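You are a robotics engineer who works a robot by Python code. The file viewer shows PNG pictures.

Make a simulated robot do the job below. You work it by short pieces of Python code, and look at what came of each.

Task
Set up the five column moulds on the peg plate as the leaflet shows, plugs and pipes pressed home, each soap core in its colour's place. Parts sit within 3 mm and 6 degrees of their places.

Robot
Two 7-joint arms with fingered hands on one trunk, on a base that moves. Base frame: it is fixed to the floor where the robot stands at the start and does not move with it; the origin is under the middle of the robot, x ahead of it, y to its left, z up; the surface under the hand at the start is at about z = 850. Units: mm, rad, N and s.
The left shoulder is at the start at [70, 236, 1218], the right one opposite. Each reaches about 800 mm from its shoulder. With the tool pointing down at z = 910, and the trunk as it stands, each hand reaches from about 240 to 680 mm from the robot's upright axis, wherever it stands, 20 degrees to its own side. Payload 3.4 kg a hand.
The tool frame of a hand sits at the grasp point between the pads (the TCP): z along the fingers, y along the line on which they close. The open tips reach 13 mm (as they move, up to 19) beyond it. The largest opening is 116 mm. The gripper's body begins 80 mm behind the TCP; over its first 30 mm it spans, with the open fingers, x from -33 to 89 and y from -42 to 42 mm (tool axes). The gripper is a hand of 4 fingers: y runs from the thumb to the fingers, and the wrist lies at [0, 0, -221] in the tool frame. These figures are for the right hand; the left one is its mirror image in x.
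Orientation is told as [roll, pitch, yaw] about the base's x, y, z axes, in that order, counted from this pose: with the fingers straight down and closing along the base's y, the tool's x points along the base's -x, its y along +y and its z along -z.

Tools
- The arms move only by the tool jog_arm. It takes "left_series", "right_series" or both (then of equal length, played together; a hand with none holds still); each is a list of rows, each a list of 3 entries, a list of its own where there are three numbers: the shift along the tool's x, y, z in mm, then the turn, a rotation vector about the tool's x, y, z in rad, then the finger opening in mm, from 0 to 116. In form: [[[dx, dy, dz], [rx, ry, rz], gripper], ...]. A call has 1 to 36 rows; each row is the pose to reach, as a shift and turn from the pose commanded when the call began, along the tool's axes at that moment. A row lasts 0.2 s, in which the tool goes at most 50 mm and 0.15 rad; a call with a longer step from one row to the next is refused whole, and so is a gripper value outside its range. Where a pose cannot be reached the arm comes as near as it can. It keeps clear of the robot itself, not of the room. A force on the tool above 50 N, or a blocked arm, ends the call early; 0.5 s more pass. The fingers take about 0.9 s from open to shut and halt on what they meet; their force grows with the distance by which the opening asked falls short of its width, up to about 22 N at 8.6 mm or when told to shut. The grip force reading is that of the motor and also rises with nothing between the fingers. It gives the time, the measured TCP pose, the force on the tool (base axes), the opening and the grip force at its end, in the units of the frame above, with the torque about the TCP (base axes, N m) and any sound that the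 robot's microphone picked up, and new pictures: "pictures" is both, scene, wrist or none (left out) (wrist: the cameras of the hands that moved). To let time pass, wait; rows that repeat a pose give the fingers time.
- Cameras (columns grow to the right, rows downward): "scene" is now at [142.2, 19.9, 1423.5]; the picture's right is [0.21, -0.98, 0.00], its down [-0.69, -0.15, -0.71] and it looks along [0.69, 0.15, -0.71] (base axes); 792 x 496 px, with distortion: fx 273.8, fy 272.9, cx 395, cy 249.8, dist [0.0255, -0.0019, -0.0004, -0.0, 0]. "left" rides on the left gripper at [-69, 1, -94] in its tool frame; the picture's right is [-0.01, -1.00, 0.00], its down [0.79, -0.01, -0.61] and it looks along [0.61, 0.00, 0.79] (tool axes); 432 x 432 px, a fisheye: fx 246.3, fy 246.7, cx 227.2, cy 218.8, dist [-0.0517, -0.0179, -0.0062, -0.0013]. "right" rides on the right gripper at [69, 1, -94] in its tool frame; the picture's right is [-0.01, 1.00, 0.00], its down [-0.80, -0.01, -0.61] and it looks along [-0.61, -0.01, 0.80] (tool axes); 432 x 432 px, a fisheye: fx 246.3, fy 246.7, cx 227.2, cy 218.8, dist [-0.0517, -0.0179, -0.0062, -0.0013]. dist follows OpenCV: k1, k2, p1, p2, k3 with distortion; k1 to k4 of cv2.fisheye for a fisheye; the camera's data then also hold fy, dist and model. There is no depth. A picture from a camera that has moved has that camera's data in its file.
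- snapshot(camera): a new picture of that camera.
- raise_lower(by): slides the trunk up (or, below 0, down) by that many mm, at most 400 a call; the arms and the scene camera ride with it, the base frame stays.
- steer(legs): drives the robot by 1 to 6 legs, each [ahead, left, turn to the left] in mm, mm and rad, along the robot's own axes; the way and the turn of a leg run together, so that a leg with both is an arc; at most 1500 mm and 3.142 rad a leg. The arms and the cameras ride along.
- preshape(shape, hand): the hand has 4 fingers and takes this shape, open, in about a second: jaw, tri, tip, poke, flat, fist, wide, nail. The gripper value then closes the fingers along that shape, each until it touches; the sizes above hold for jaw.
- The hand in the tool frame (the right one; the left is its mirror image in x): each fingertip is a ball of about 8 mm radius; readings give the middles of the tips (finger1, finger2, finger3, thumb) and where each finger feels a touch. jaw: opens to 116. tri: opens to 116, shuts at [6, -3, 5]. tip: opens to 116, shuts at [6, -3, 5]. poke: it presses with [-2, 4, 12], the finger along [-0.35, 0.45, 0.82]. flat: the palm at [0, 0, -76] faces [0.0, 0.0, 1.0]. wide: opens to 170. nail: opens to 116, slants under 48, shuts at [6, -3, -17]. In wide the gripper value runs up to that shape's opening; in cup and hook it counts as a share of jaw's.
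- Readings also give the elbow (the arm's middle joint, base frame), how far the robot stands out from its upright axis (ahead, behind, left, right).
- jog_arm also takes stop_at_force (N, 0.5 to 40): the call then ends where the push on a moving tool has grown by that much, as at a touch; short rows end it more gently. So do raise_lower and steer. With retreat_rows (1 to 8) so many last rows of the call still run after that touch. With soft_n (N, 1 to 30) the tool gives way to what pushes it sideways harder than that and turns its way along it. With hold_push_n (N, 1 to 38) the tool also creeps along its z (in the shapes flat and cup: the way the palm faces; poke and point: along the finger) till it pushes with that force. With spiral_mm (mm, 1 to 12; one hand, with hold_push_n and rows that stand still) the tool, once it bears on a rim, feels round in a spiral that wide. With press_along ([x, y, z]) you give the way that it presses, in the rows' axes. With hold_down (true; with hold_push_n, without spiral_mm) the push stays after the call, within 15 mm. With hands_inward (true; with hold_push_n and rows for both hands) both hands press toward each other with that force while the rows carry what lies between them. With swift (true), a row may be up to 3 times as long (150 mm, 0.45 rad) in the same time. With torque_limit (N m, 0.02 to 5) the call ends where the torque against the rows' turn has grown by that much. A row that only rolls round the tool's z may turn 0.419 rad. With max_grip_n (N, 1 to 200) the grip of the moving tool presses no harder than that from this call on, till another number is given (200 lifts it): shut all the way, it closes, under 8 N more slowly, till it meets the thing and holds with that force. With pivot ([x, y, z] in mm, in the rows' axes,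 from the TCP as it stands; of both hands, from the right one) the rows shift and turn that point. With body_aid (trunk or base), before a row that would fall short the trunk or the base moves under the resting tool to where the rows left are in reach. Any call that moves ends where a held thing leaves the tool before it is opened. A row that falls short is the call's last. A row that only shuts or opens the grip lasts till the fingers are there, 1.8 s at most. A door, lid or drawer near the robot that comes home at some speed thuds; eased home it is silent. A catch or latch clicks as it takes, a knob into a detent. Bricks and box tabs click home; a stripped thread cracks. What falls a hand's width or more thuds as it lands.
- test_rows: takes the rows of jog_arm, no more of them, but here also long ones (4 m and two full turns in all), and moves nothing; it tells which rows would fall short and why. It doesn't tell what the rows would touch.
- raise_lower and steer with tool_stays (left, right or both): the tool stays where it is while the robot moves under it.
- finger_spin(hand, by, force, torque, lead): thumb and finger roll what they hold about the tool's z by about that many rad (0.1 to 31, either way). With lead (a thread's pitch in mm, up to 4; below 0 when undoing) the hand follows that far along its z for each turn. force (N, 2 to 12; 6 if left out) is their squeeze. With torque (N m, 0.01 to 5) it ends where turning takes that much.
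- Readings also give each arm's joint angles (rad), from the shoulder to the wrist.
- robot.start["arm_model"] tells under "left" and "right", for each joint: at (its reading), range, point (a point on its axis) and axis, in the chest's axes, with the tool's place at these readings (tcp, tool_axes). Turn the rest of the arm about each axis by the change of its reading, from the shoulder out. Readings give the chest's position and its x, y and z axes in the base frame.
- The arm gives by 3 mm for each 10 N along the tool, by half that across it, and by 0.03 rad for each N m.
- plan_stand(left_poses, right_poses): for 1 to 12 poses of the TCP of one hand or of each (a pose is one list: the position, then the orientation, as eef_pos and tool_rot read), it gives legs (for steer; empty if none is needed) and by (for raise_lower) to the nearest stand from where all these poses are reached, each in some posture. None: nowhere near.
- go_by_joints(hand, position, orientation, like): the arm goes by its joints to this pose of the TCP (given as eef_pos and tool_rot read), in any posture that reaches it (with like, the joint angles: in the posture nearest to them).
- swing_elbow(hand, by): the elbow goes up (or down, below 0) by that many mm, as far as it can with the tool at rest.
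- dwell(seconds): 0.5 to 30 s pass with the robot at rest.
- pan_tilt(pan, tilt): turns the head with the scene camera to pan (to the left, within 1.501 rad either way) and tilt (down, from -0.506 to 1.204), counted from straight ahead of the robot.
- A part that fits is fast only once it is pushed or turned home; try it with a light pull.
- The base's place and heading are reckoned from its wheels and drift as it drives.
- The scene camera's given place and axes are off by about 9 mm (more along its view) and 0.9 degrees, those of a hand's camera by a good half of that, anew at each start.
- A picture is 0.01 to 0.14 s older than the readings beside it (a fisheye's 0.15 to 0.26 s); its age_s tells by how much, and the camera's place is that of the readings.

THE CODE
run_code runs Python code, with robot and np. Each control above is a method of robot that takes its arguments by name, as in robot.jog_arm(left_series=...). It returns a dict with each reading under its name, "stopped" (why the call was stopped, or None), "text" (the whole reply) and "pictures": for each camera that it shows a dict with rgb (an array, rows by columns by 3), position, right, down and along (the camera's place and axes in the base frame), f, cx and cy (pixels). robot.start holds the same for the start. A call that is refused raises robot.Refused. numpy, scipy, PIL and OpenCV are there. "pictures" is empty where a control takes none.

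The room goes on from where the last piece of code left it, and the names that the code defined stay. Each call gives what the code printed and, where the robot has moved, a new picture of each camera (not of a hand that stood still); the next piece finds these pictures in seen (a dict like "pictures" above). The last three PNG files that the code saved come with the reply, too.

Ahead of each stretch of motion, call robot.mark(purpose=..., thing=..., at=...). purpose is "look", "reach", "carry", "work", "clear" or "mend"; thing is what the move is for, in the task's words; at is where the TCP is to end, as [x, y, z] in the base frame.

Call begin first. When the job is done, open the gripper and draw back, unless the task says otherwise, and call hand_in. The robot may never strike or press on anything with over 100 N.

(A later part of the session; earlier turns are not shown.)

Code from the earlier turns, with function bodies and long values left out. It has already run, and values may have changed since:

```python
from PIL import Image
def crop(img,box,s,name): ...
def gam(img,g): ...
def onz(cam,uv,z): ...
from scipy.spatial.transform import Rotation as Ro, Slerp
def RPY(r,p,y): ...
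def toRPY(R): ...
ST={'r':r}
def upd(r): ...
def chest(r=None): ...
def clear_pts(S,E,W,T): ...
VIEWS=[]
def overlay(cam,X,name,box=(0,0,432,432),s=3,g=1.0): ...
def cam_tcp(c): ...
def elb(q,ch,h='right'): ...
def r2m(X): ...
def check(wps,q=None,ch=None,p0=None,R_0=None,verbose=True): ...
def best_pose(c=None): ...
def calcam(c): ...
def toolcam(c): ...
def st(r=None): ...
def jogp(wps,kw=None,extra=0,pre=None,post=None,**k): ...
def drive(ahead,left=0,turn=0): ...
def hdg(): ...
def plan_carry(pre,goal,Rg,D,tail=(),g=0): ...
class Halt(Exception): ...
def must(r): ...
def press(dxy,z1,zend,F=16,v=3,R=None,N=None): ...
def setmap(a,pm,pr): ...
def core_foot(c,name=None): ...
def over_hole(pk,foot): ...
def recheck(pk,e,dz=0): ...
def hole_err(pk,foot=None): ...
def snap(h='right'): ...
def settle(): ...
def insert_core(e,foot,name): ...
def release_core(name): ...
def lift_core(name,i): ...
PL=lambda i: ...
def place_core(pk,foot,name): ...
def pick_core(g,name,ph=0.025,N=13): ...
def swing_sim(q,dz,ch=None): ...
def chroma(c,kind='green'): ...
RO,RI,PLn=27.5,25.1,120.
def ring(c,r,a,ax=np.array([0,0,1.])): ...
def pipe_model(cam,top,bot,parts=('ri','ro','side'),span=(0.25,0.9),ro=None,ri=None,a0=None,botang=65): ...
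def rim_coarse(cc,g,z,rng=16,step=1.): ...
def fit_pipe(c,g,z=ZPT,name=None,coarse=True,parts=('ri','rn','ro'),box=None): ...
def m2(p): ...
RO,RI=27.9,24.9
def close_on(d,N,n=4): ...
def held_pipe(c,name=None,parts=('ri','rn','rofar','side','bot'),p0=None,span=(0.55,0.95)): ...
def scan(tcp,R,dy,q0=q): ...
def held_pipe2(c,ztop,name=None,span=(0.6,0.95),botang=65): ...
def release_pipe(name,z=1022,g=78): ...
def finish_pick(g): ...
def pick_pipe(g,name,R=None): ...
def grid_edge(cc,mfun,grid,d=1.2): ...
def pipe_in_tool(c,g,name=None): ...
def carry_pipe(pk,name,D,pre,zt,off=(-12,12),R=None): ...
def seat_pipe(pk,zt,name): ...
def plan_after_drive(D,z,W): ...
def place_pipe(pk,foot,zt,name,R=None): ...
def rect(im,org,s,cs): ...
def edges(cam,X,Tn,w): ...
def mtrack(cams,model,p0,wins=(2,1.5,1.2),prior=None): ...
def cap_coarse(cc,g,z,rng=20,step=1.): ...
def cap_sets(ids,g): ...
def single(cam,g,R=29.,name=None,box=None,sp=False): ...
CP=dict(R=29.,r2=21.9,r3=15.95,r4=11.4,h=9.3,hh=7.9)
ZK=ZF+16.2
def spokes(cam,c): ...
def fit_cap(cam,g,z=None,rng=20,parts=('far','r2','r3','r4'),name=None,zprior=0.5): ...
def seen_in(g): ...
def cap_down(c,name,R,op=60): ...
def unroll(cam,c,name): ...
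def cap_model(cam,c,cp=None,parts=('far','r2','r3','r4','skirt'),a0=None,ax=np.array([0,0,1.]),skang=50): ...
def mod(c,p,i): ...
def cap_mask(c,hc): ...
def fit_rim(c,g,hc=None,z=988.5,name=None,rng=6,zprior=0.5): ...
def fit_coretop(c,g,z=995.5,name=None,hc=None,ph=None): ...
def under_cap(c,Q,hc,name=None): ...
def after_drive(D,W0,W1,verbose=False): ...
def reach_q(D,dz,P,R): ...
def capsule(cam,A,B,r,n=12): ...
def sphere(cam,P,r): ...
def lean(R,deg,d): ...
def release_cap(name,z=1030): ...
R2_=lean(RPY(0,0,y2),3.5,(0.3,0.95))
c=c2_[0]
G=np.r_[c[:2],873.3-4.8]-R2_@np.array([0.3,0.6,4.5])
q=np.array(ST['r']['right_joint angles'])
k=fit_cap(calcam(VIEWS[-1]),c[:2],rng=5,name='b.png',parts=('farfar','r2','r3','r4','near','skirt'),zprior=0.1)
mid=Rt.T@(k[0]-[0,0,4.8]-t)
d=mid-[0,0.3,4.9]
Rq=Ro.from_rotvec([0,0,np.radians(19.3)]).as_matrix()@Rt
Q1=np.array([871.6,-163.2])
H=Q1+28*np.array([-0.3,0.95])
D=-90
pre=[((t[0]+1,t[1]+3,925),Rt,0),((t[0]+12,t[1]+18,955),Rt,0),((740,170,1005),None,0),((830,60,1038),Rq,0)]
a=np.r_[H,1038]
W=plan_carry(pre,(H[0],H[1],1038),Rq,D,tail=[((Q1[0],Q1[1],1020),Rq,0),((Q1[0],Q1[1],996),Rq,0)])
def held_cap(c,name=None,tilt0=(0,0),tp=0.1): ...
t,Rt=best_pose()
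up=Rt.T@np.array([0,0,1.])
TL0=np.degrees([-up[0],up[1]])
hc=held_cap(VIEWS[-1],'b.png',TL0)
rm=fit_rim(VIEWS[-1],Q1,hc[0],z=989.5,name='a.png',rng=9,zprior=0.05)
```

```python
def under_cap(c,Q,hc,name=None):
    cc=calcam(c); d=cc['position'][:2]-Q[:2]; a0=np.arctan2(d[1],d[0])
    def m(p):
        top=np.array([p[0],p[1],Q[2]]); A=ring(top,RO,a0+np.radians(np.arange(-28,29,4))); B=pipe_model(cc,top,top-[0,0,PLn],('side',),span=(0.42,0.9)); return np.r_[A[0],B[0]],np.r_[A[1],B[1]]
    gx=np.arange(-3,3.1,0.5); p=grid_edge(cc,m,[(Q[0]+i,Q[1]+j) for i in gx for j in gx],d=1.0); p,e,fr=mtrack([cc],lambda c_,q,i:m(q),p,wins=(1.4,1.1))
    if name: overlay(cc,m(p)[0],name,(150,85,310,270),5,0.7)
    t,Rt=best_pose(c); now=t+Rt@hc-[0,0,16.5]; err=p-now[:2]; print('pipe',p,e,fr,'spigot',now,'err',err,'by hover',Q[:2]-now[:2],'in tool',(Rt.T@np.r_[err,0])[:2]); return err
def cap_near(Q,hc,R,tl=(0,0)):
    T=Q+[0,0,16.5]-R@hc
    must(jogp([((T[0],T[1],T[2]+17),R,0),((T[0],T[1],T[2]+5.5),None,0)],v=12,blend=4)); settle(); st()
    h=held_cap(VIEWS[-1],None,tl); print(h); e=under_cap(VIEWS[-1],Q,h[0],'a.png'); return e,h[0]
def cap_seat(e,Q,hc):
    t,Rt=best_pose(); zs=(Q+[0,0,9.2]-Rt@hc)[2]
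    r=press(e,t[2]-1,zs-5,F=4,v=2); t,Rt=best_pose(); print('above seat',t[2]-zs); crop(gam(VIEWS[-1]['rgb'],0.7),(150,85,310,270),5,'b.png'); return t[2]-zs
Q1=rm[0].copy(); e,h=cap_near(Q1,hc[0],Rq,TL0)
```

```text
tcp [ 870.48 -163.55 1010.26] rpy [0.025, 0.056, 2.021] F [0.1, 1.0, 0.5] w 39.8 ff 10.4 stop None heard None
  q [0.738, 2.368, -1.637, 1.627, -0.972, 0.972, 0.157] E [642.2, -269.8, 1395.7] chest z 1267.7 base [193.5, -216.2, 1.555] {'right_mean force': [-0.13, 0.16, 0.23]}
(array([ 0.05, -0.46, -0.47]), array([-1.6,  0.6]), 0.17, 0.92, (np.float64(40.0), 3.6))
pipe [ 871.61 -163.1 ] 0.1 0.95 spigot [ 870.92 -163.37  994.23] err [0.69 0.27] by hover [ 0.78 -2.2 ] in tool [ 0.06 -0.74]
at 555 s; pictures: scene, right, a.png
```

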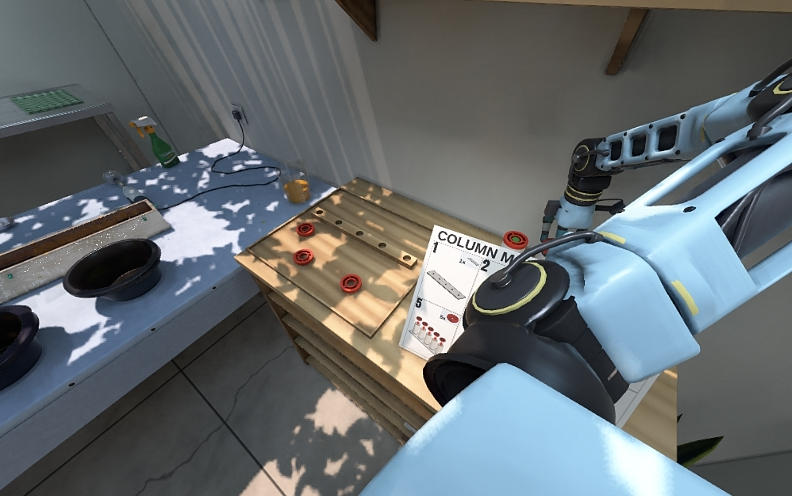

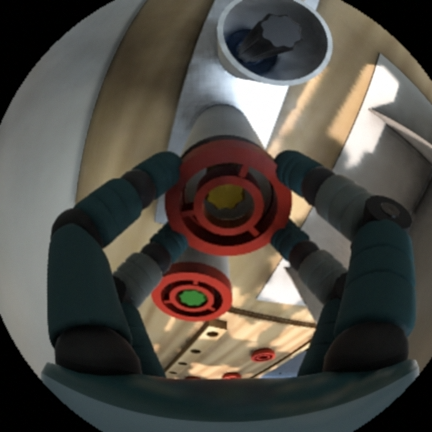

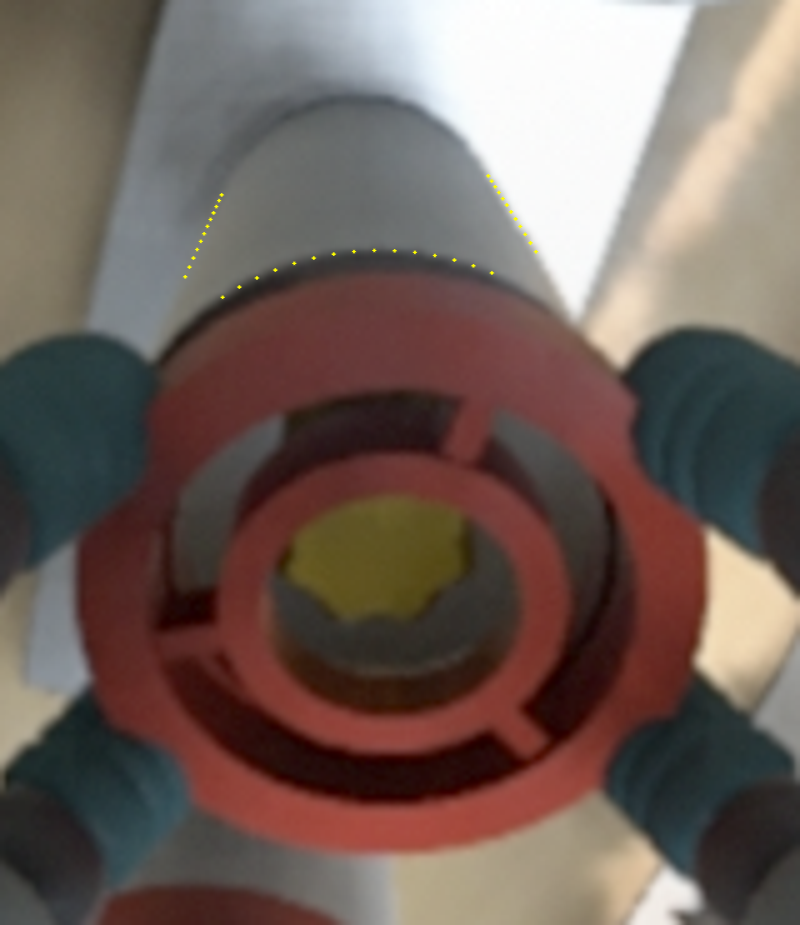

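```python
c=VIEWS[-1]; n2=fit_rim(c,(884,-247),h,z=989.5,rng=5,zprior=0.05); print(n2); n0=fit_cap(calcam(c),(859.5,-79.5),z=998.7,rng=6,zprior=0.05,parts=('far','r2','r3','r4')); print(n0)
print('mid',(n2[0][:2]+n0[0][:2])/2, 'dist',np.linalg.norm(n2[0][:2]-n0[0][:2]))
for v in VIEWS[-5:]: print(v['tcp'],cam_tcp(v)[0],v['age_s'])
```

```text
(array([ 883.98, -247.09,  989.73]), 0.1, 0.9, 144)
(array([859.14, -77.38, 997.68]), 0.19, 0.98, (np.float64(0.7330382858376184), 3.0))
mid [ 871.56 -162.24] dist 171.5165108709842
[ 860.7  -47.6 1039.3] [ 860.94  -47.58 1038.71] 0.194
[ 859.3 -140.7 1038.2] [ 859.65 -139.75 1038.71] 0.182
[ 859.4 -140.3 1038.2] [ 859.65 -139.37 1038.69] 0.192
[ 870.  -163.7 1010.7] [ 870.87 -163.66 1009.85] 0.193
[ 870.  -163.5 1010.7] [ 870.97 -163.59 1009.83] 0.204
at 555 s; pictures: none, as the robot has not moved
```

```python
Q1[2]=989.2; dz=cap_seat(e,Q1,h); print(held_cap(VIEWS[-1],None,TL0))
```

```text
tcp [ 871.49 -164.65  997.69] rpy [0.024, 0.055, 2.021] F [0.8, 0.6, 2.3] w 39.6 ff 10.2 stop stopped in row 9 (right hand): the force on the tool changed by as muc heard None
  q [0.744, 2.342, -1.663, 1.614, -0.974, 0.942, 0.155] E [647.3, -268.0, 1391.9] chest z 1267.7 base [193.5, -216.2, 1.555] {}
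above seat -0.24826196366677777
(array([ 0.05, -0.45, -0.63]), array([-2.9,  0.9]), 0.11, 0.98, (np.float64(40.0), 3.6))
at 557 s; pictures: scene, right, b.png
```

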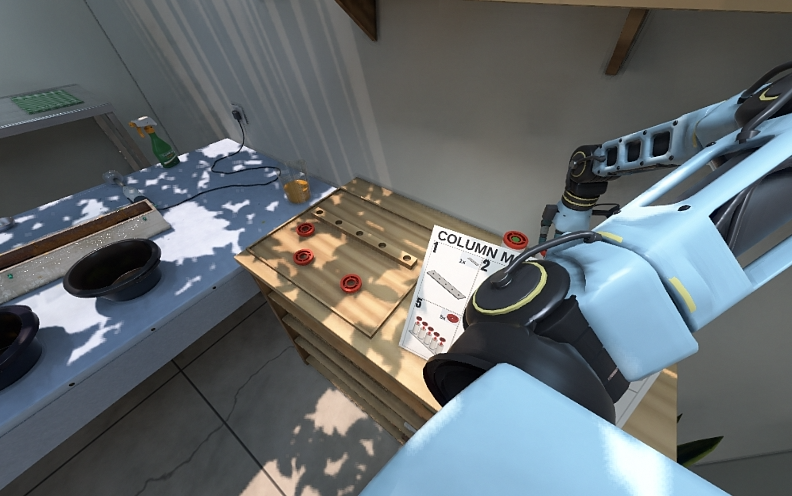

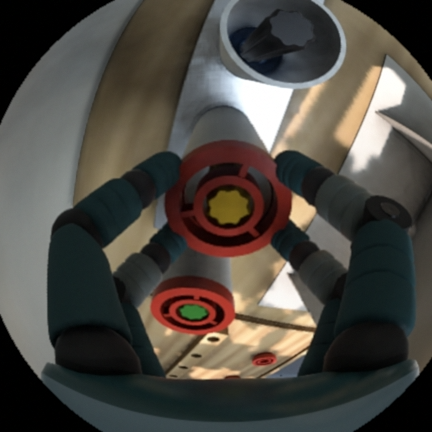

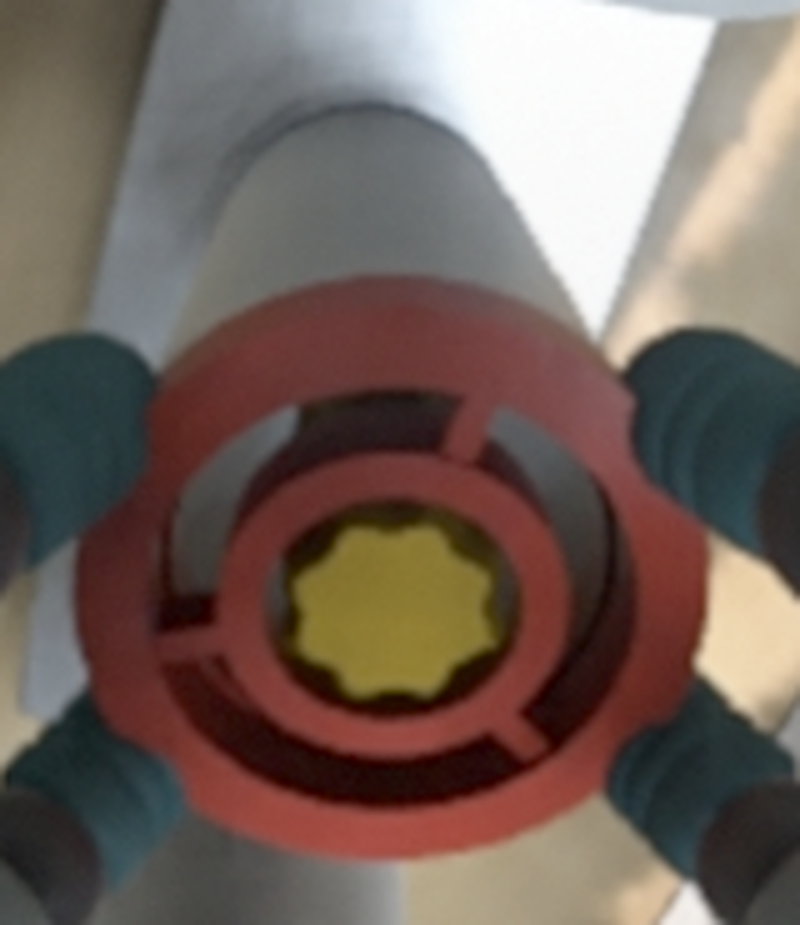

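```python
Vh=[v for v in VIEWS if abs(v['tcp'][2]-933)<3 and abs(v['tcp'][0]-661)<4][-1]; cc=calcam(Vh)
for uv in [(297,252),(266,334),(205,353)]: print(fit_cap(cc,onz(cc,np.array([uv],float),ZK)[0][:2],rng=8))
t,Rt=best_pose(); g=np.array([581.,242.]); y3=1.85; R3_=RPY(0,0,y3)
W=[((t[0],t[1],1032),Rt,58),((835,50,1040),RPY(0,0,1.95),60),((730,195,1010),R3_,60),((g[0]+25,g[1],950),R3_,60),((g[0],g[1],930),R3_,60)]
q=check(W+[((g[0],g[1],873),R3_,60)],verbose=True)
```

```text
(array([584.56, 243.65, 875.58]), 0.11, 0.72, (np.float64(0.7330382858376184), 1.4))
(array([587.01, 396.52, 884.85]), 0.17, 0.69, (np.float64(1.7453292519943295), 2.0))
(array([667.47, 463.2 , 888.16]), 0.09, 0.6, (np.float64(0.06981317007977318), 2.0))
[ 866. -129. 1033.] E [ 644. -264. 1405.] phi 42 [140, 49] 139 [ 0.68  2.37 -1.5   1.66 -0.96  1.02  0.25]
[ 852.  -52. 1036.] E [ 660. -234. 1401.] phi 45 [138, 48] 135 [ 0.58  2.27 -1.3   1.66 -0.98  1.05  0.46]
[ 839.   26. 1039.] E [ 678. -200. 1385.] phi 50 [135, 39] 132 [ 0.47  2.13 -1.07  1.6  -1.03  1.11  0.66]
[ 804.   93. 1031.] E [ 691. -168. 1363.] phi 57 [109, 38] 111 [ 0.34  2.   -0.8   1.6  -1.15  1.16  0.91]
[ 758.  156. 1018.] E [ 705. -136. 1311.] phi 72 [98, 66] 106 [ 0.15  1.76 -0.42  1.58 -1.38  1.32  1.18]
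[704. 205. 998.] E [ 693.  -99. 1191.] phi 108 [-5, 173] 87 [ 0.34  1.26 -0.23  1.57 -1.87  1.69  1.34]
[637. 230. 965.] E [ 671.  -71. 1154.] phi 114 [-45, 221] 81 [ 0.44  1.08 -0.36  1.62 -2.01  1.72  1.49]
[583. 242. 919.] E [ 649.  -55. 1125.] phi 118 [-59, 257] 90 [ 0.46  0.94 -0.46  1.62 -2.13  1.67  1.59]
[581. 242. 873.] E [ 640.  -57. 1111.] phi 118 [-56, 273] 95 [ 0.42  0.89 -0.51  1.54 -2.18  1.57  1.56]
worst leaflet/shelf/limit/reach/hand [-60.    37.     0.18 453.97  79.84] end E [ 640.  -57. 1111.] phi 118 [ 0.42  0.89 -0.51  1.54 -2.18  1.57  1.56]
at 557 s; pictures: none, as the robot has not moved
```

```python
q1=check([((t[0],t[1],1030),Rt,58)],verbose=False); c_,C_=chest(); print(elb(q1,chest())[1])
for dn in (-55,-70):
    q2=swing_sim(q1,dn); print(dn,q2,elb(q2,chest())[1])
    for D in (0,60,110):
        sh=np.r_[D*hdg(),0]; print('D',D,end=' ')
        W=[((835,50+D*0.6,1040),RPY(0,0,1.95),60),((730,205,1010),R3_,60),((g[0]+25,g[1],950),R3_,60),((g[0],g[1],930),R3_,60)]
        q=check(W+[((g[0],g[1],873),R3_,60)],q=q2,ch=(c_+sh,C_),p0=np.r_[t[:2],1030]+sh,R_0=Rt,verbose=False)
```

```text
worst leaflet/shelf/limit/reach/hand [141.    51.     0.17 438.84 141.68] end E [ 638. -275. 1404.] phi 41 [ 0.72  2.4  -1.59  1.63 -0.96  1.02  0.16]
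[ 638.   -275.27 1403.76]
-55 [ 1.11  2.41 -1.61  1.63 -1.29  1.25  0.28] [ 635.82 -319.84 1347.3 ]
D 0 worst leaflet/shelf/limit/reach/hand [-18.    63.     0.17 460.05  83.37] end E [ 669.  -36. 1183.] phi 92 [ 0.88  1.11 -1.21  1.54 -1.86  1.3   1.69]
D 60 worst leaflet/shelf/limit/reach/hand [ -1.    63.     0.17 435.37  83.31] end E [ 693.  -18. 1208.] phi 85 [ 0.83  1.31 -1.27  1.81 -1.86  1.21  1.8 ]
D 110 worst leaflet/shelf/limit/reach/hand [ 19.    62.     0.17 435.1   83.29] end E [ 705.    0. 1233.] phi 78 [ 0.8   1.46 -1.34  1.99 -1.88  1.13  1.87]
-70 [ 1.2   2.41 -1.61  1.63 -1.35  1.31  0.3 ] [ 635.27 -326.44 1333.16]
D 0 worst leaflet/shelf/limit/reach/hand [-12.    71.     0.17 460.05  83.37] end E [ 670.  -32. 1193.] phi 89 [ 0.97  1.12 -1.33  1.54 -1.82  1.26  1.7 ]
D 60 worst leaflet/shelf/limit/reach/hand [  3.    71.     0.17 435.37  83.31] end E [ 694.  -15. 1215.] phi 83 [ 0.94  1.32 -1.39  1.81 -1.84  1.19  1.8 ]
D 110 worst leaflet/shelf/limit/reach/hand [ 21.    71.     0.17 435.1   83.29] end E [ 705.    2. 1235.] phi 78 [ 0.92  1.47 -1.46  1.99 -1.87  1.12  1.87]
at 557 s; pictures: none, as the robot has not moved
```

```python
q2=swing_sim(q1,-70)
for D in (150,180,210):
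    sh=np.r_[D*hdg(),0]; print('D',D,end=' ')
    W=[((750,195,1020),R3_,60),((g[0]+25,g[1],955),R3_,60),((g[0],g[1],930),R3_,60)]
    q=check(W+[((g[0],g[1],873),R3_,60)],q=q2,ch=(c_+sh,C_),p0=np.r_[t[:2],1030]+sh,R_0=Rt,verbose=(D==180))
```

```text
D 150 worst leaflet/shelf/limit/reach/hand [ 35.    70.     0.16 432.08  81.26] end E [ 710.   16. 1253.] phi 73 [ 0.91  1.58 -1.53  2.13 -1.92  1.06  1.91]
D 180 [ 834.   73. 1027.] E [ 644. -138. 1337.] phi 68 [136, 92] 138 [ 1.17  2.38 -1.55  1.81 -1.37  1.28  0.57]
[ 789.  139. 1023.] E [ 659. -118. 1336.] phi 69 [113, 80] 116 [ 1.14  2.29 -1.48  1.95 -1.4   1.27  0.87]
[ 740.  197. 1015.] E [ 678.  -88. 1328.] phi 71 [116, 71] 109 [ 1.11  2.16 -1.41  2.06 -1.45  1.25  1.18]
[671. 221. 984.] E [ 691.  -62. 1319.] phi 71 [92, 69] 82 [ 1.07  2.05 -1.43  2.22 -1.58  1.19  1.46]
[603. 241. 950.] E [ 706.  -18. 1297.] phi 74 [75, 78] 87 [ 1.02  1.86 -1.46  2.31 -1.75  1.16  1.77]
[581. 242. 881.] E [ 712.   22. 1269.] phi 71 [47, 101] 94 [ 0.93  1.68 -1.58  2.23 -1.95  1.03  1.93]
[581. 242. 873.] E [ 712.   26. 1265.] phi 70 [45, 104] 95 [ 0.92  1.67 -1.59  2.22 -1.97  1.01  1.94]
worst leaflet/shelf/limit/reach/hand [ 45.    69.     0.16 431.27  81.24] end E [ 712.   26. 1265.] phi 70 [ 0.92  1.67 -1.59  2.22 -1.97  1.01  1.94]
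D 210 worst leaflet/shelf/limit/reach/hand [ 53.    69.     0.11 430.55  81.28] end E [ 711.   36. 1278.] phi 67 [ 0.93  1.75 -1.67  2.3  -2.03  0.97  1.96]
at 557 s; pictures: none, as the robot has not moved
```

```python
release_cap('second cap',z=1032); V_rel=VIEWS[-1]
robot.mark(purpose="reach", thing='third cap', at=[float(g[0]),float(g[1]),873])
must(upd(robot.swing_elbow(hand='right',by=-72))); snap(); st()
must(drive(170))
W=[((750,195,1020),R3_,60),((g[0]+25,g[1],955),R3_,60),((g[0],g[1],930),R3_,60)]
check(W+[((g[0],g[1],873),R3_,60)],verbose=False)
```

```text
tcp [ 870.91 -163.59 1030.43] rpy [0.026, 0.057, 2.021] F [0.3, -0.9, 0.6] w 58.5 ff 0.0 stop None heard None
  q [1.213, 2.416, -1.613, 1.63, -1.361, 1.318, 0.291] E [633.1, -321.8, 1332.3] chest z 1268.0 base [193.5, -216.2, 1.555] {}
tcp [ 874.13    4.65 1030.42] rpy [0.026, 0.055, 2.019] F [0.5, 0.7, 0.1] w 58.5 ff 0.1 stop None heard None
  q [1.211, 2.414, -1.613, 1.63, -1.361, 1.318, 0.291] E [631.7, -155.8, 1334.3] chest z 1267.6 base [200.6, -45.0, 1.553] {}
worst leaflet/shelf/limit/reach/hand [ 41.    71.     0.16 432.62  81.29] end E [ 711.   22. 1260.] phi 71 [ 0.93  1.64 -1.59  2.18 -1.95  1.03  1.93]
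at 563 s; pictures: scene, right, left
```

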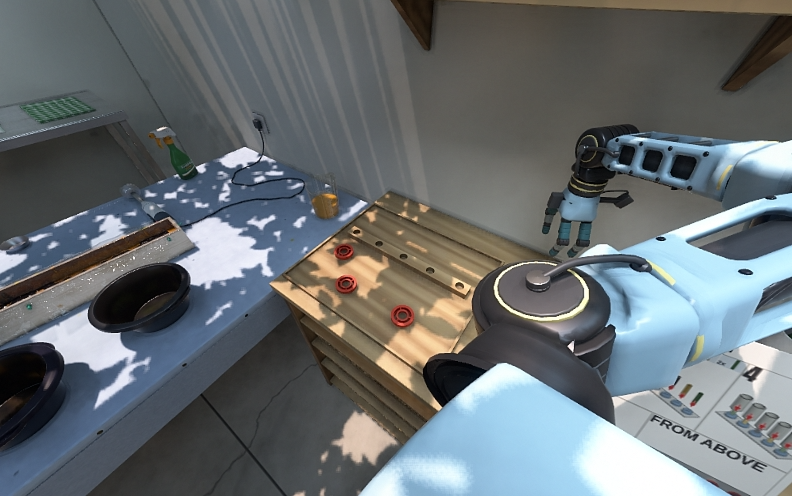

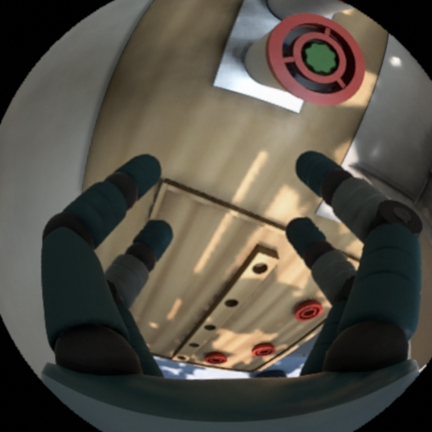

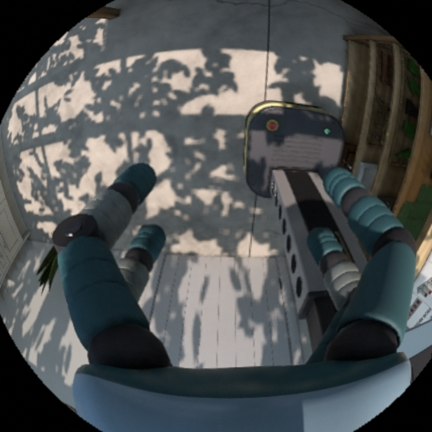

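```python
g=np.array([586.,243.]); W=[((750,195,1020),R3_,60),((g[0]+25,g[1],955),R3_,60),((g[0],g[1],930),R3_,60)]
must(jogp(W,v=34,w=0.12,blend=20)); settle(); st()
c3_=fit_cap(calcam(VIEWS[-1]),g,name='a.png'); print(c3_); check([((c3_[0][0],c3_[0][1],873),R3_,60)],verbose=False)
Image.fromarray(gam(V_rel['rgb'],0.7)).resize((648,648),Image.BICUBIC).save('b.png')
```

```text
tcp [587.05 243.23 931.3 ] rpy [-0.001, 0.001, 1.854] F [-0.4, 0.7, -0.6] w 60.2 ff 0.0 stop None heard None
  q [0.988, 1.77, -1.484, 2.292, -1.824, 1.138, 1.855] E [708.3, -0.2, 1286.1] chest z 1269.8 base [200.6, -45.0, 1.553] {'right_mean force': [0.06, 0.18, 0.41]}
(array([584.51, 242.7 , 874.4 ]), 0.11, 0.98, (np.float64(0.8377580409572782), 3.6))
worst leaflet/shelf/limit/reach/hand [ 43.    90.     0.24 319.32  91.29] end E [ 712.   23. 1263.] phi 71 [ 0.91  1.64 -1.57  2.18 -1.95  1.02  1.92]
at 567 s; pictures: scene, right, a.png, b.png
```

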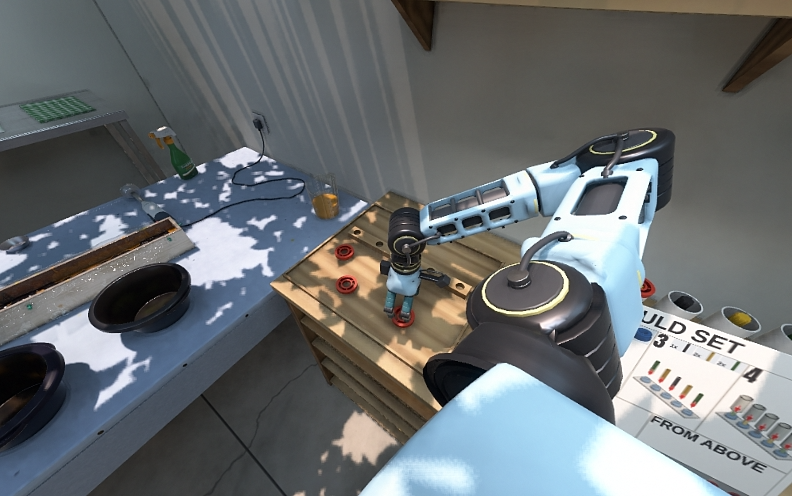

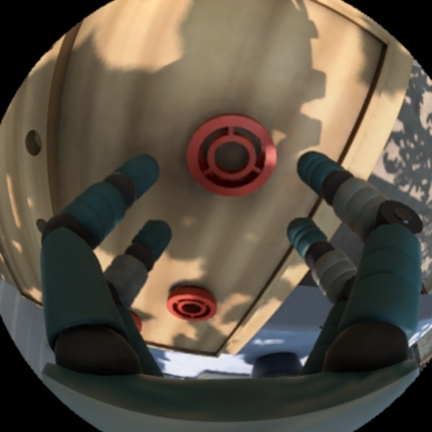

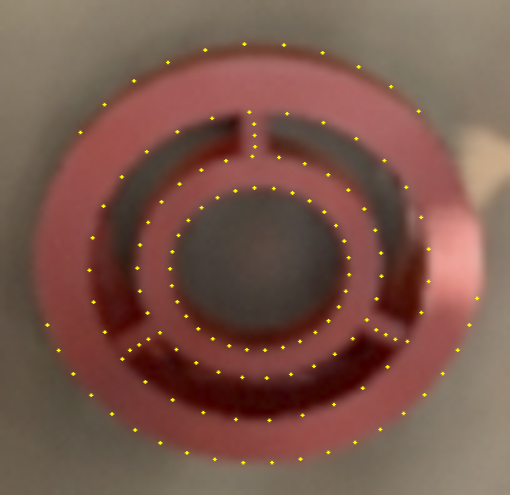

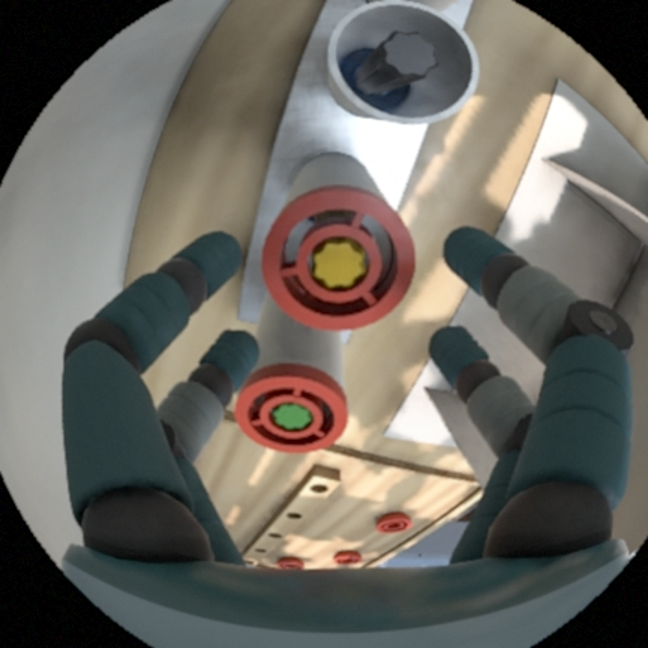

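```python
def pick_cap(c,name,R):
    kt,k=cap_down(c,name,R); d=kt-[-0.1,0.3,-1.3]
    if np.abs(d).max()>4 or k[2]<0.7: raise Halt('cap not where expected')
    d[2]=np.clip(d[2],-1.5,1.8)
    r=close_on(d if np.abs(d).max()>0.9 else d*0,10); tc=r.get('right_touch'); h=held_cap(VIEWS[-1],'b.png'); print(h)
    if not tc or sum(v is not None for v in tc)<4: raise Halt('grip')
    return h,k
h,k=pick_cap(c3_[0],'third cap',R3_)
t,Rt=best_pose(); sp=(h[4][0]+np.degrees(k[3][0])-np.degrees(toRPY(Rt)[2])+120)%120; print('spoke in tool',h[4][0],(np.degrees(k[3][0])-np.degrees(toRPY(Rt)[2]))%120)
yq=np.radians((38.3-h[4][0]-40)%120+40); print(yq); Rq=RPY(0,0,yq); Q2=np.array([884.,-247.]); H=Q2+30*np.array([-0.3,0.95]); D=-255
pre=[((t[0],t[1],915),Rt,0),((t[0]+25,t[1],955),None,0),((750,190,1020),Rq,0)]
W=plan_carry(pre,(H[0],H[1],1038),Rq,D,tail=[((Q2[0],Q2[1],1020),Rq,0),((Q2[0],Q2[1],996),Rq,0)]); print(np.round(W[-1][0]))
```

```text
tcp [585.31 243.09 870.2 ] rpy [0.003, 0.002, 1.844] F [-0.4, 0.4, -0.1] w 60.2 ff 0.0 stop None heard None
  q [0.892, 1.644, -1.566, 2.175, -1.955, 1.005, 1.925] E [711.3, 24.2, 1263.2] chest z 1269.8 base [200.6, -45.0, 1.553] {'right_mean force': [0.12, -0.24, 0.27]}
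(array([584.78, 242.8 , 873.58]), 0.11, 0.97, (np.float64(0.8377580409572782), 3.0)) in tool [ 0.14  0.6  -3.39]
tcp [585.03 243.16 872.47] rpy [0.002, 0.002, 1.845] F [-0.1, -0.5, 0.3] w 41.2 ff 9.9 stop None heard None
  q [0.894, 1.644, -1.562, 2.18, -1.953, 1.011, 1.925] E [711.3, 24.2, 1263.2] chest z 1269.8 base [200.6, -45.0, 1.553] {'right_mean force': [0.07, -0.36, 0.13]}
[[19.0, 30.5, 4.7], [-18.2, 28.1, 4.3], [-18.8, -26.9, 3.3], [19.2, -27.8, 3.6]] [[16.8, 25.8, 4.6], [-16.1, 22.9, 3.8], [-15.2, -24.5, 4.1], [16.9, -22.9, 3.6]]
(array([ 0.79, -0.02, -2.86]), array([-0.1,  0.2]), 0.1, 0.97, (np.float64(62.0), 3.0))
spoke in tool 62.0 62.31434663313684
1.6807520696705394
worst leaflet/shelf/limit/reach/hand [ 47.    65.     0.2  442.83  77.57] end E [ 647. -145. 1336.] phi 68 [ 1.18  2.36 -1.57  1.6  -1.3   1.29  0.65]
drive clearance [135.    71.   132.85]
worst leaflet/shelf/limit/reach/hand [110.    86.     0.2  454.59 136.64] end E [ 644. -403. 1322.] phi 65 [ 1.24  2.35 -1.72  1.54 -1.31  1.2   0.56]
[ 880.   36. 1038.]
at 571 s; pictures: scene, right, a.png, b.png
```

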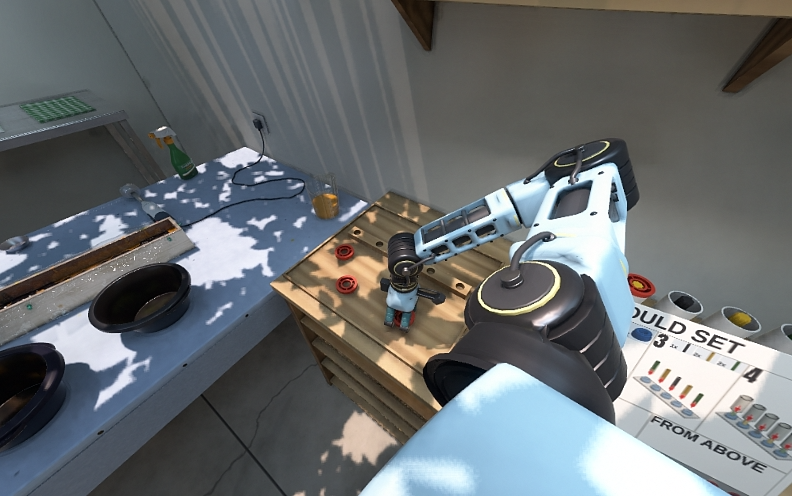

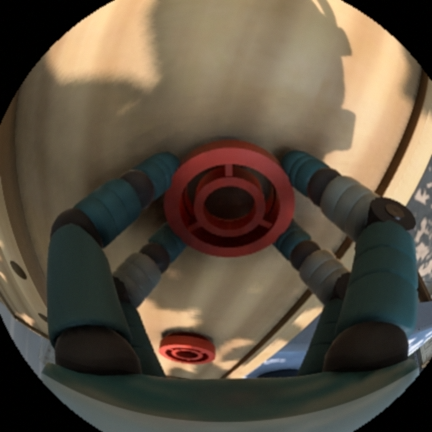

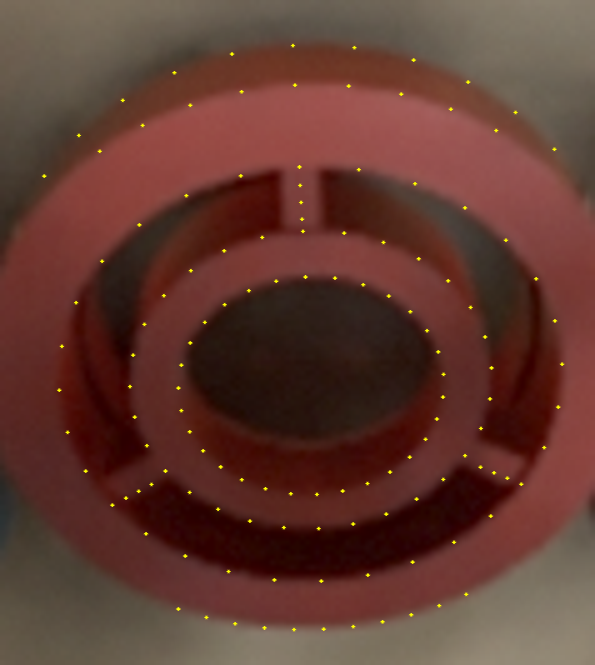

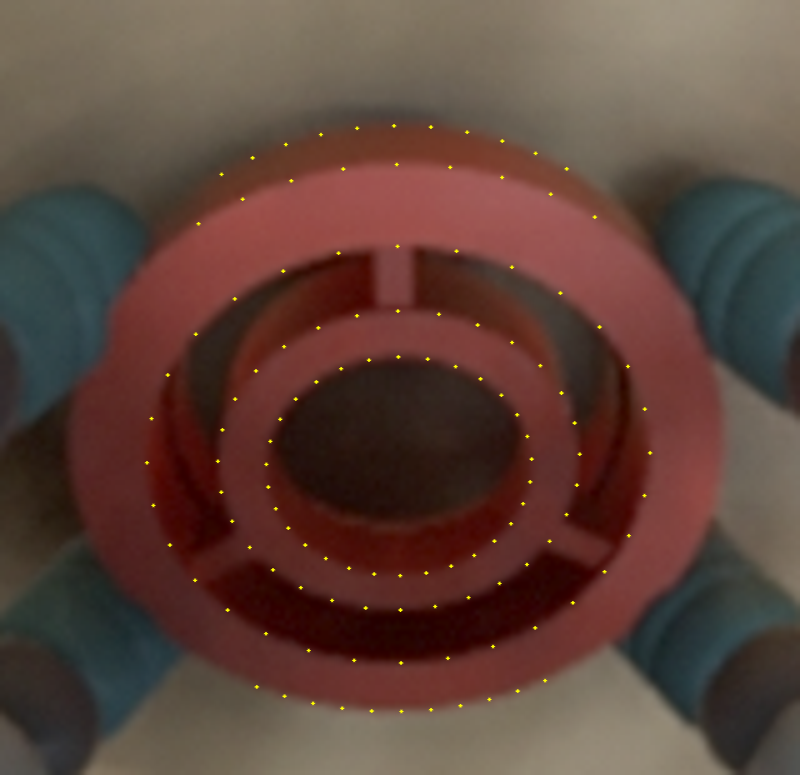

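```python
def carry_cap(W,D,Q,name):
    robot.mark(purpose="carry", thing=name, at=[float(Q[0]),float(Q[1]),997])
    must(jogp(W,v=25,w=0.12,blend=12)); 
    if D: must(drive(D))
    settle(); st()
    hc=held_cap(VIEWS[-1]); print(hc); rm=fit_rim(VIEWS[-1],Q,hc[0],z=989.3,name='c.png',rng=12,zprior=0.3); print(rm); print(fit_coretop(VIEWS[-1],rm[0][:2],z=rm[0][2]+7.5,hc=hc[0])); return hc,rm
hc,rm=carry_cap(W,D,Q2,'third cap')
```

```text
tcp [ 874.23 -221.06 1037.65] rpy [-0.001, -0.001, 1.675] F [-0.4, 0.3, -0.6] w 40.7 ff 9.9 stop None heard None
  q [1.197, 2.37, -1.571, 1.611, -1.309, 1.3, 0.649] E [637.0, -403.2, 1334.8] chest z 1269.3 base [192.6, -298.3, 1.548] {}
tcp [ 874.23 -220.83 1037.64] rpy [-0.001, -0.001, 1.675] F [-0.6, 0.2, -1.0] w 40.7 ff 9.6 stop None heard None
  q [1.197, 2.37, -1.571, 1.611, -1.309, 1.3, 0.649] E [637.0, -403.2, 1334.8] chest z 1269.3 base [192.7, -298.3, 1.548] {'right_mean force': [0.06, 0.27, -0.15]}
(array([ 0.16, -0.3 , -2.32]), array([-0.6, -0. ]), 0.17, 0.92, (np.float64(60.0), 3.0))
(array([ 884.94, -253.12,  988.34]), 0.2, 0.97, 109)
(array([ 885.39, -253.59,    0.04]), 0.23, 1.0, 20)
at 579 s; pictures: scene, right, left, c.png
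```

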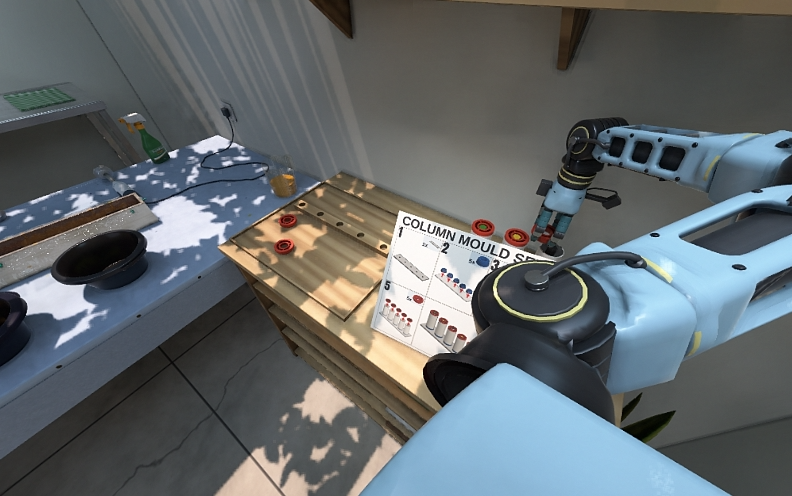

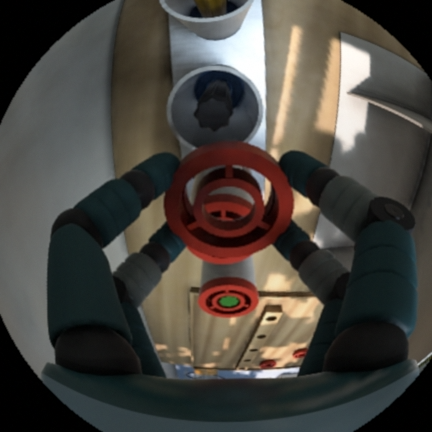

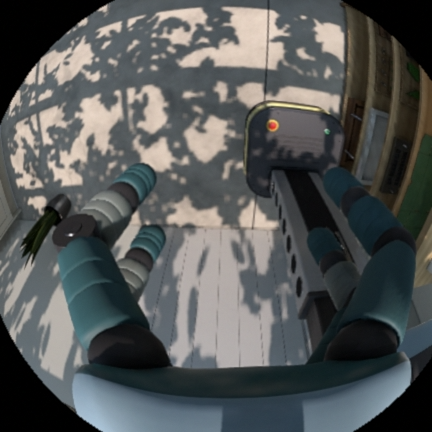

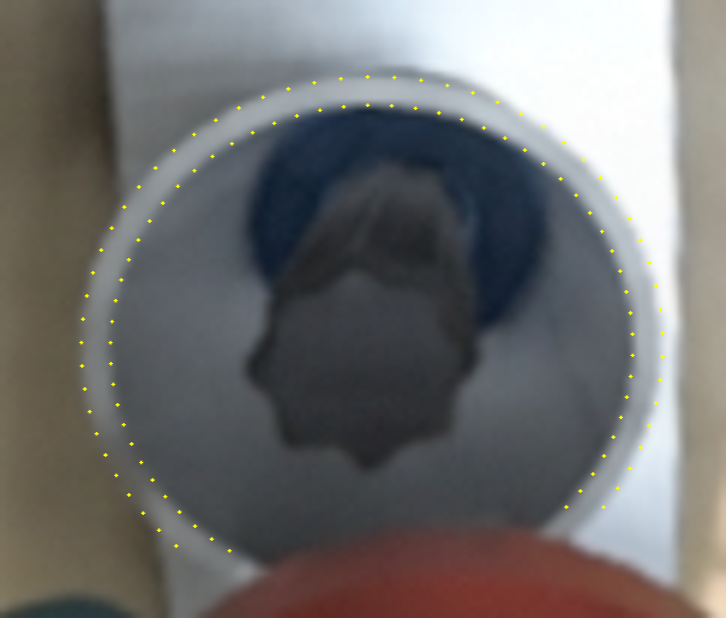

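```python
Q2=rm[0].copy(); Q2[2]=988.8; e,h=cap_near(Q2,hc[0],Rq)
if np.linalg.norm(e)<3: dz=cap_seat(e+[0.2,-0.2],Q2,h); print(held_cap(VIEWS[-1]))
```

```text
tcp [ 882.89 -252.76 1009.51] rpy [0.002, 0.0, 1.682] F [0.2, 0.0, -0.6] w 40.7 ff 10.3 stop None heard None
  q [1.232, 2.379, -1.688, 1.546, -1.306, 1.232, 0.543] E [639.7, -408.0, 1323.4] chest z 1269.3 base [192.7, -298.3, 1.548] {'right_mean force': [-0.05, 0.17, -0.07]}
(array([ 0.27, -0.4 , -2.62]), array([-0. , -0.5]), 0.16, 0.97, (np.float64(58.0), 3.7))
pipe [ 883.56 -252.34] 0.18 1.0 spigot [ 883.33 -252.98  995.63] err [0.23 0.64] by hover [ 1.61 -0.14] in tool [-0.61 -0.3 ]
tcp [ 884.71 -252.36  995.3 ] rpy [0.002, -0.0, 1.683] F [0.6, -0.4, 1.6] w 40.6 ff 10.4 stop stopped in row 10 (right hand): the force on the tool changed by as mu heard None
  q [1.241, 2.358, -1.73, 1.532, -1.307, 1.196, 0.539] E [640.5, -401.0, 1320.9] chest z 1269.3 base [192.6, -298.3, 1.548] {}
above seat -0.07552122899937785
(array([ 0.33, -0.47, -2.9 ]), array([ 0.2, -0.3]), 0.11, 0.97, (np.float64(58.0), 3.7))
at 584 s; pictures: scene, right, a.png, b.png
```

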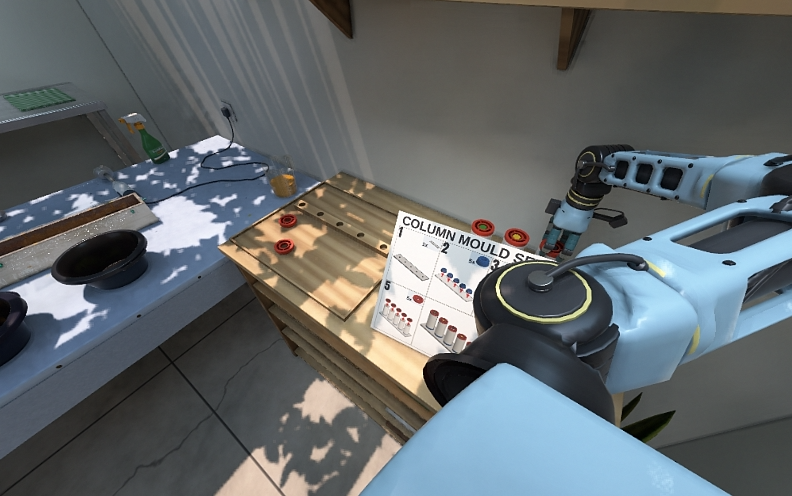

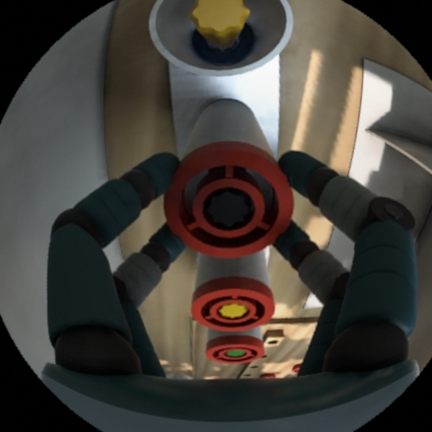

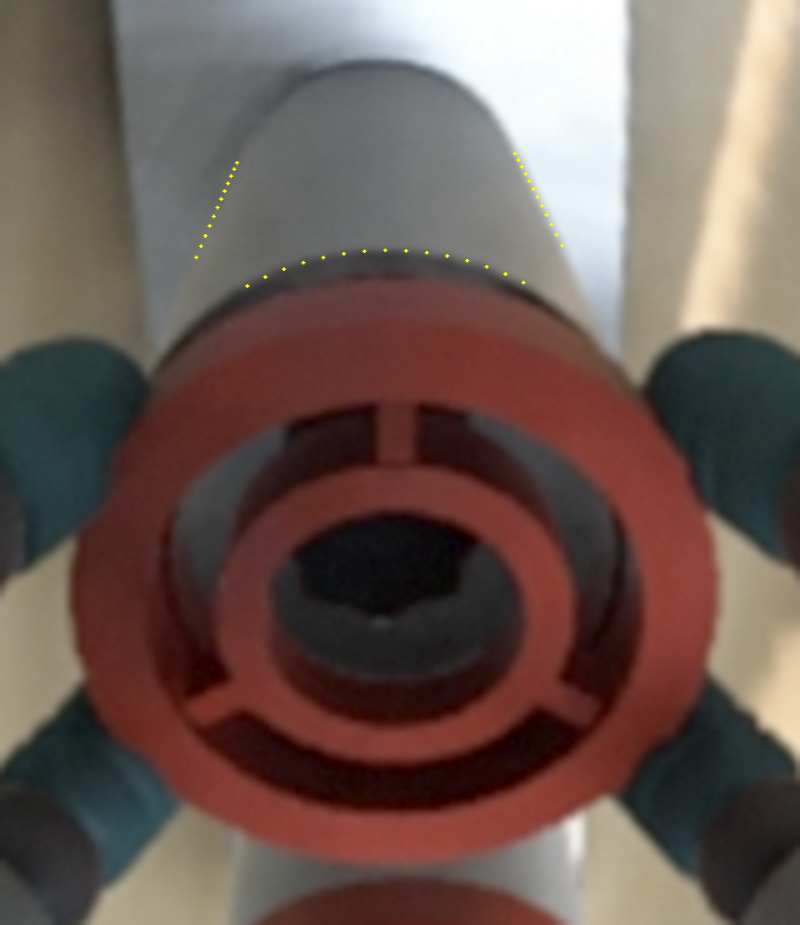

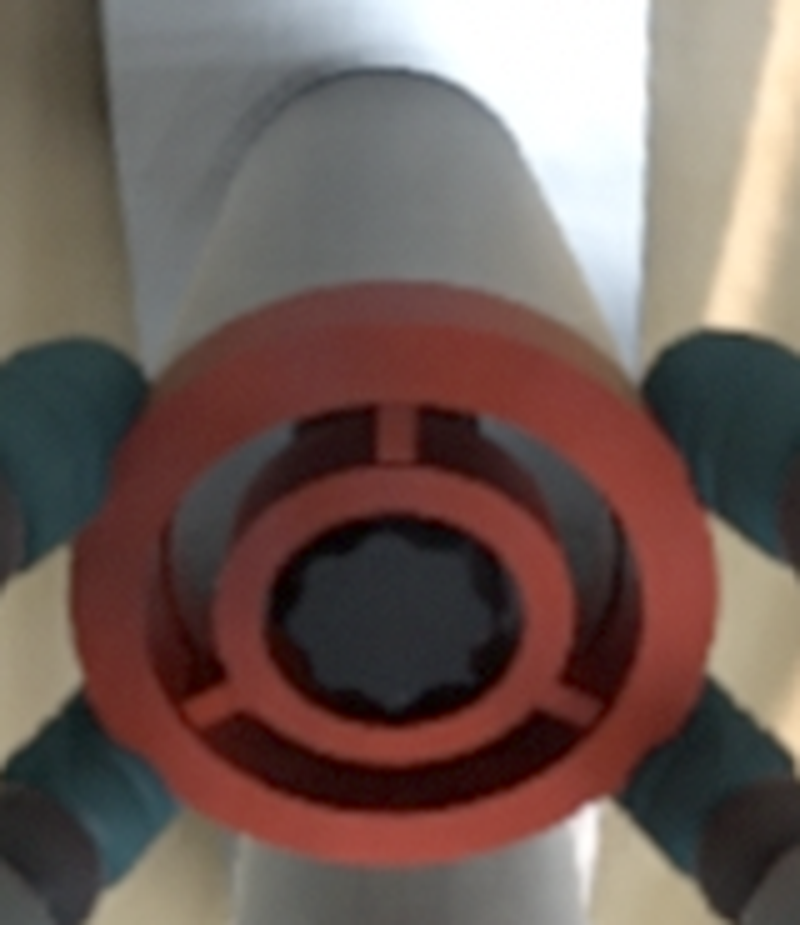

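```python
Vh=[v for v in VIEWS if abs(v['tcp'][2]-931)<3 and abs(v['tcp'][0]-587)<4][-1]; cc=calcam(Vh)
K4=fit_cap(cc,onz(cc,np.array([[191,307.]]),ZK)[0][:2],rng=8,zprior=2,name='a.png'); print(K4)
t,Rt=best_pose(); g=K4[0][:2]+[2,-4]; y4=1.3; R4_=RPY(0,0,y4)
for D in (250,290,330):
    W1=[((770,290,1020),RPY(0,0,1.45),60),((g[0]+25,g[1]-12,955),R4_,60),((g[0],g[1],930),R4_,60)]
    after_drive(D,[((t[0],t[1],1034),Rt,58)],W1+[((g[0],g[1],873),R4_,60)])
```

```text
(array([578.95, 427.13, 872.53]), 0.21, 0.95, (np.float64(1.7453292519943295), 2.2))
worst leaflet/shelf/limit/reach/hand [115.    86.     0.17 454.62 139.11] end E [ 636. -410. 1333.] phi 67 [ 1.2   2.39 -1.61  1.55 -1.28  1.29  0.54]
drive 250 [131  69]
worst leaflet/shelf/limit/reach/hand [ 34.    65.     0.18 466.72 144.19] end E [ 666.  145. 1185.] phi 91 [ 0.97  1.05 -1.29  1.47 -1.84  1.29  2.23]
worst leaflet/shelf/limit/reach/hand [115.    86.     0.17 454.62 139.11] end E [ 636. -410. 1333.] phi 67 [ 1.2   2.39 -1.61  1.55 -1.28  1.29  0.54]
drive 290 [131  69]
worst leaflet/shelf/limit/reach/hand [ 54.    65.     0.18 447.85 149.09] end E [ 685.  156. 1198.] phi 87 [ 0.93  1.19 -1.32  1.66 -1.84  1.25  2.31]
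worst leaflet/shelf/limit/reach/hand [115.    86.     0.17 454.62 139.11] end E [ 636. -410. 1333.] phi 67 [ 1.2   2.39 -1.61  1.55 -1.28  1.29  0.54]
drive 330 [131  69]
worst leaflet/shelf/limit/reach/hand [ 77.    63.     0.18 447.11 154.59] end E [ 699.  168. 1213.] phi 83 [ 0.9   1.31 -1.36  1.83 -1.86  1.2   2.37]
at 584 s; pictures: a.png
```

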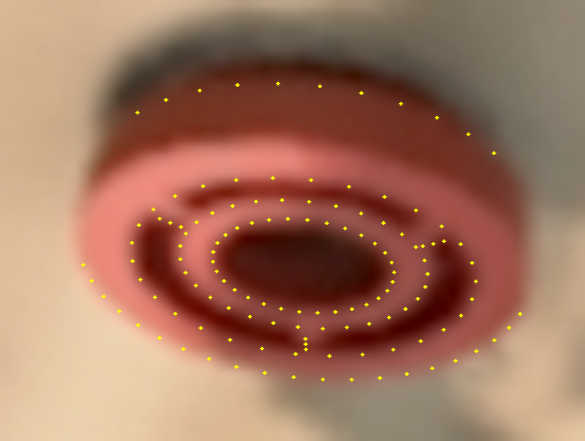

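```python
release_cap('third cap',z=1033); V_rel=VIEWS[-1]
robot.mark(purpose="reach", thing='fourth cap', at=[float(g[0]),float(g[1]),873])
must(drive(300)); check(W1+[((g[0],g[1],873),R4_,60)],verbose=False)
must(jogp(W1,v=36,w=0.12,blend=20)); settle(); st()
c4_=fit_cap(calcam(VIEWS[-1]),g,name='a.png'); print(c4_); check([((c4_[0][0],c4_[0][1],873),R4_,60)],verbose=False)
Image.fromarray(gam(V_rel['rgb'],0.7)).resize((648,648),Image.BICUBIC).save('b.png')
```

```text
tcp [ 890.15   48.71 1033.42] rpy [0.0, 0.0, 1.676] F [0.8, -0.4, 0.8] w 57.4 ff 0.1 stop None heard None
  q [1.189, 2.402, -1.616, 1.555, -1.274, 1.276, 0.538] E [639.0, -107.9, 1333.6] chest z 1268.4 base [203.8, 7.9, 1.54] {}
worst leaflet/shelf/limit/reach/hand [ 59.    64.     0.17 445.65 150.08] end E [ 690.  158. 1199.] phi 87 [ 0.9   1.22 -1.3   1.72 -1.85  1.24  2.33]
tcp [580.12 422.9  930.14] rpy [-0.001, -0.002, 1.301] F [0.7, -0.3, -0.4] w 59.1 ff 0.0 stop None heard None
  q [0.986, 1.309, -1.26, 1.843, -1.787, 1.361, 2.342] E [697.7, 145.6, 1220.6] chest z 1269.2 base [203.8, 8.0, 1.54] {'right_mean force': [0.15, -0.34, 0.08]}
(array([580.62, 421.9 , 872.94]), 0.11, 0.99, (np.float64(1.7453292519943295), 3.3))
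worst leaflet/shelf/limit/reach/hand [ 59.   156.     0.66 419.88 273.64] end E [ 690.  158. 1201.] phi 87 [ 0.91  1.22 -1.32  1.72 -1.85  1.24  2.33]
at 593 s; pictures: scene, right, left, a.png, b.png
```

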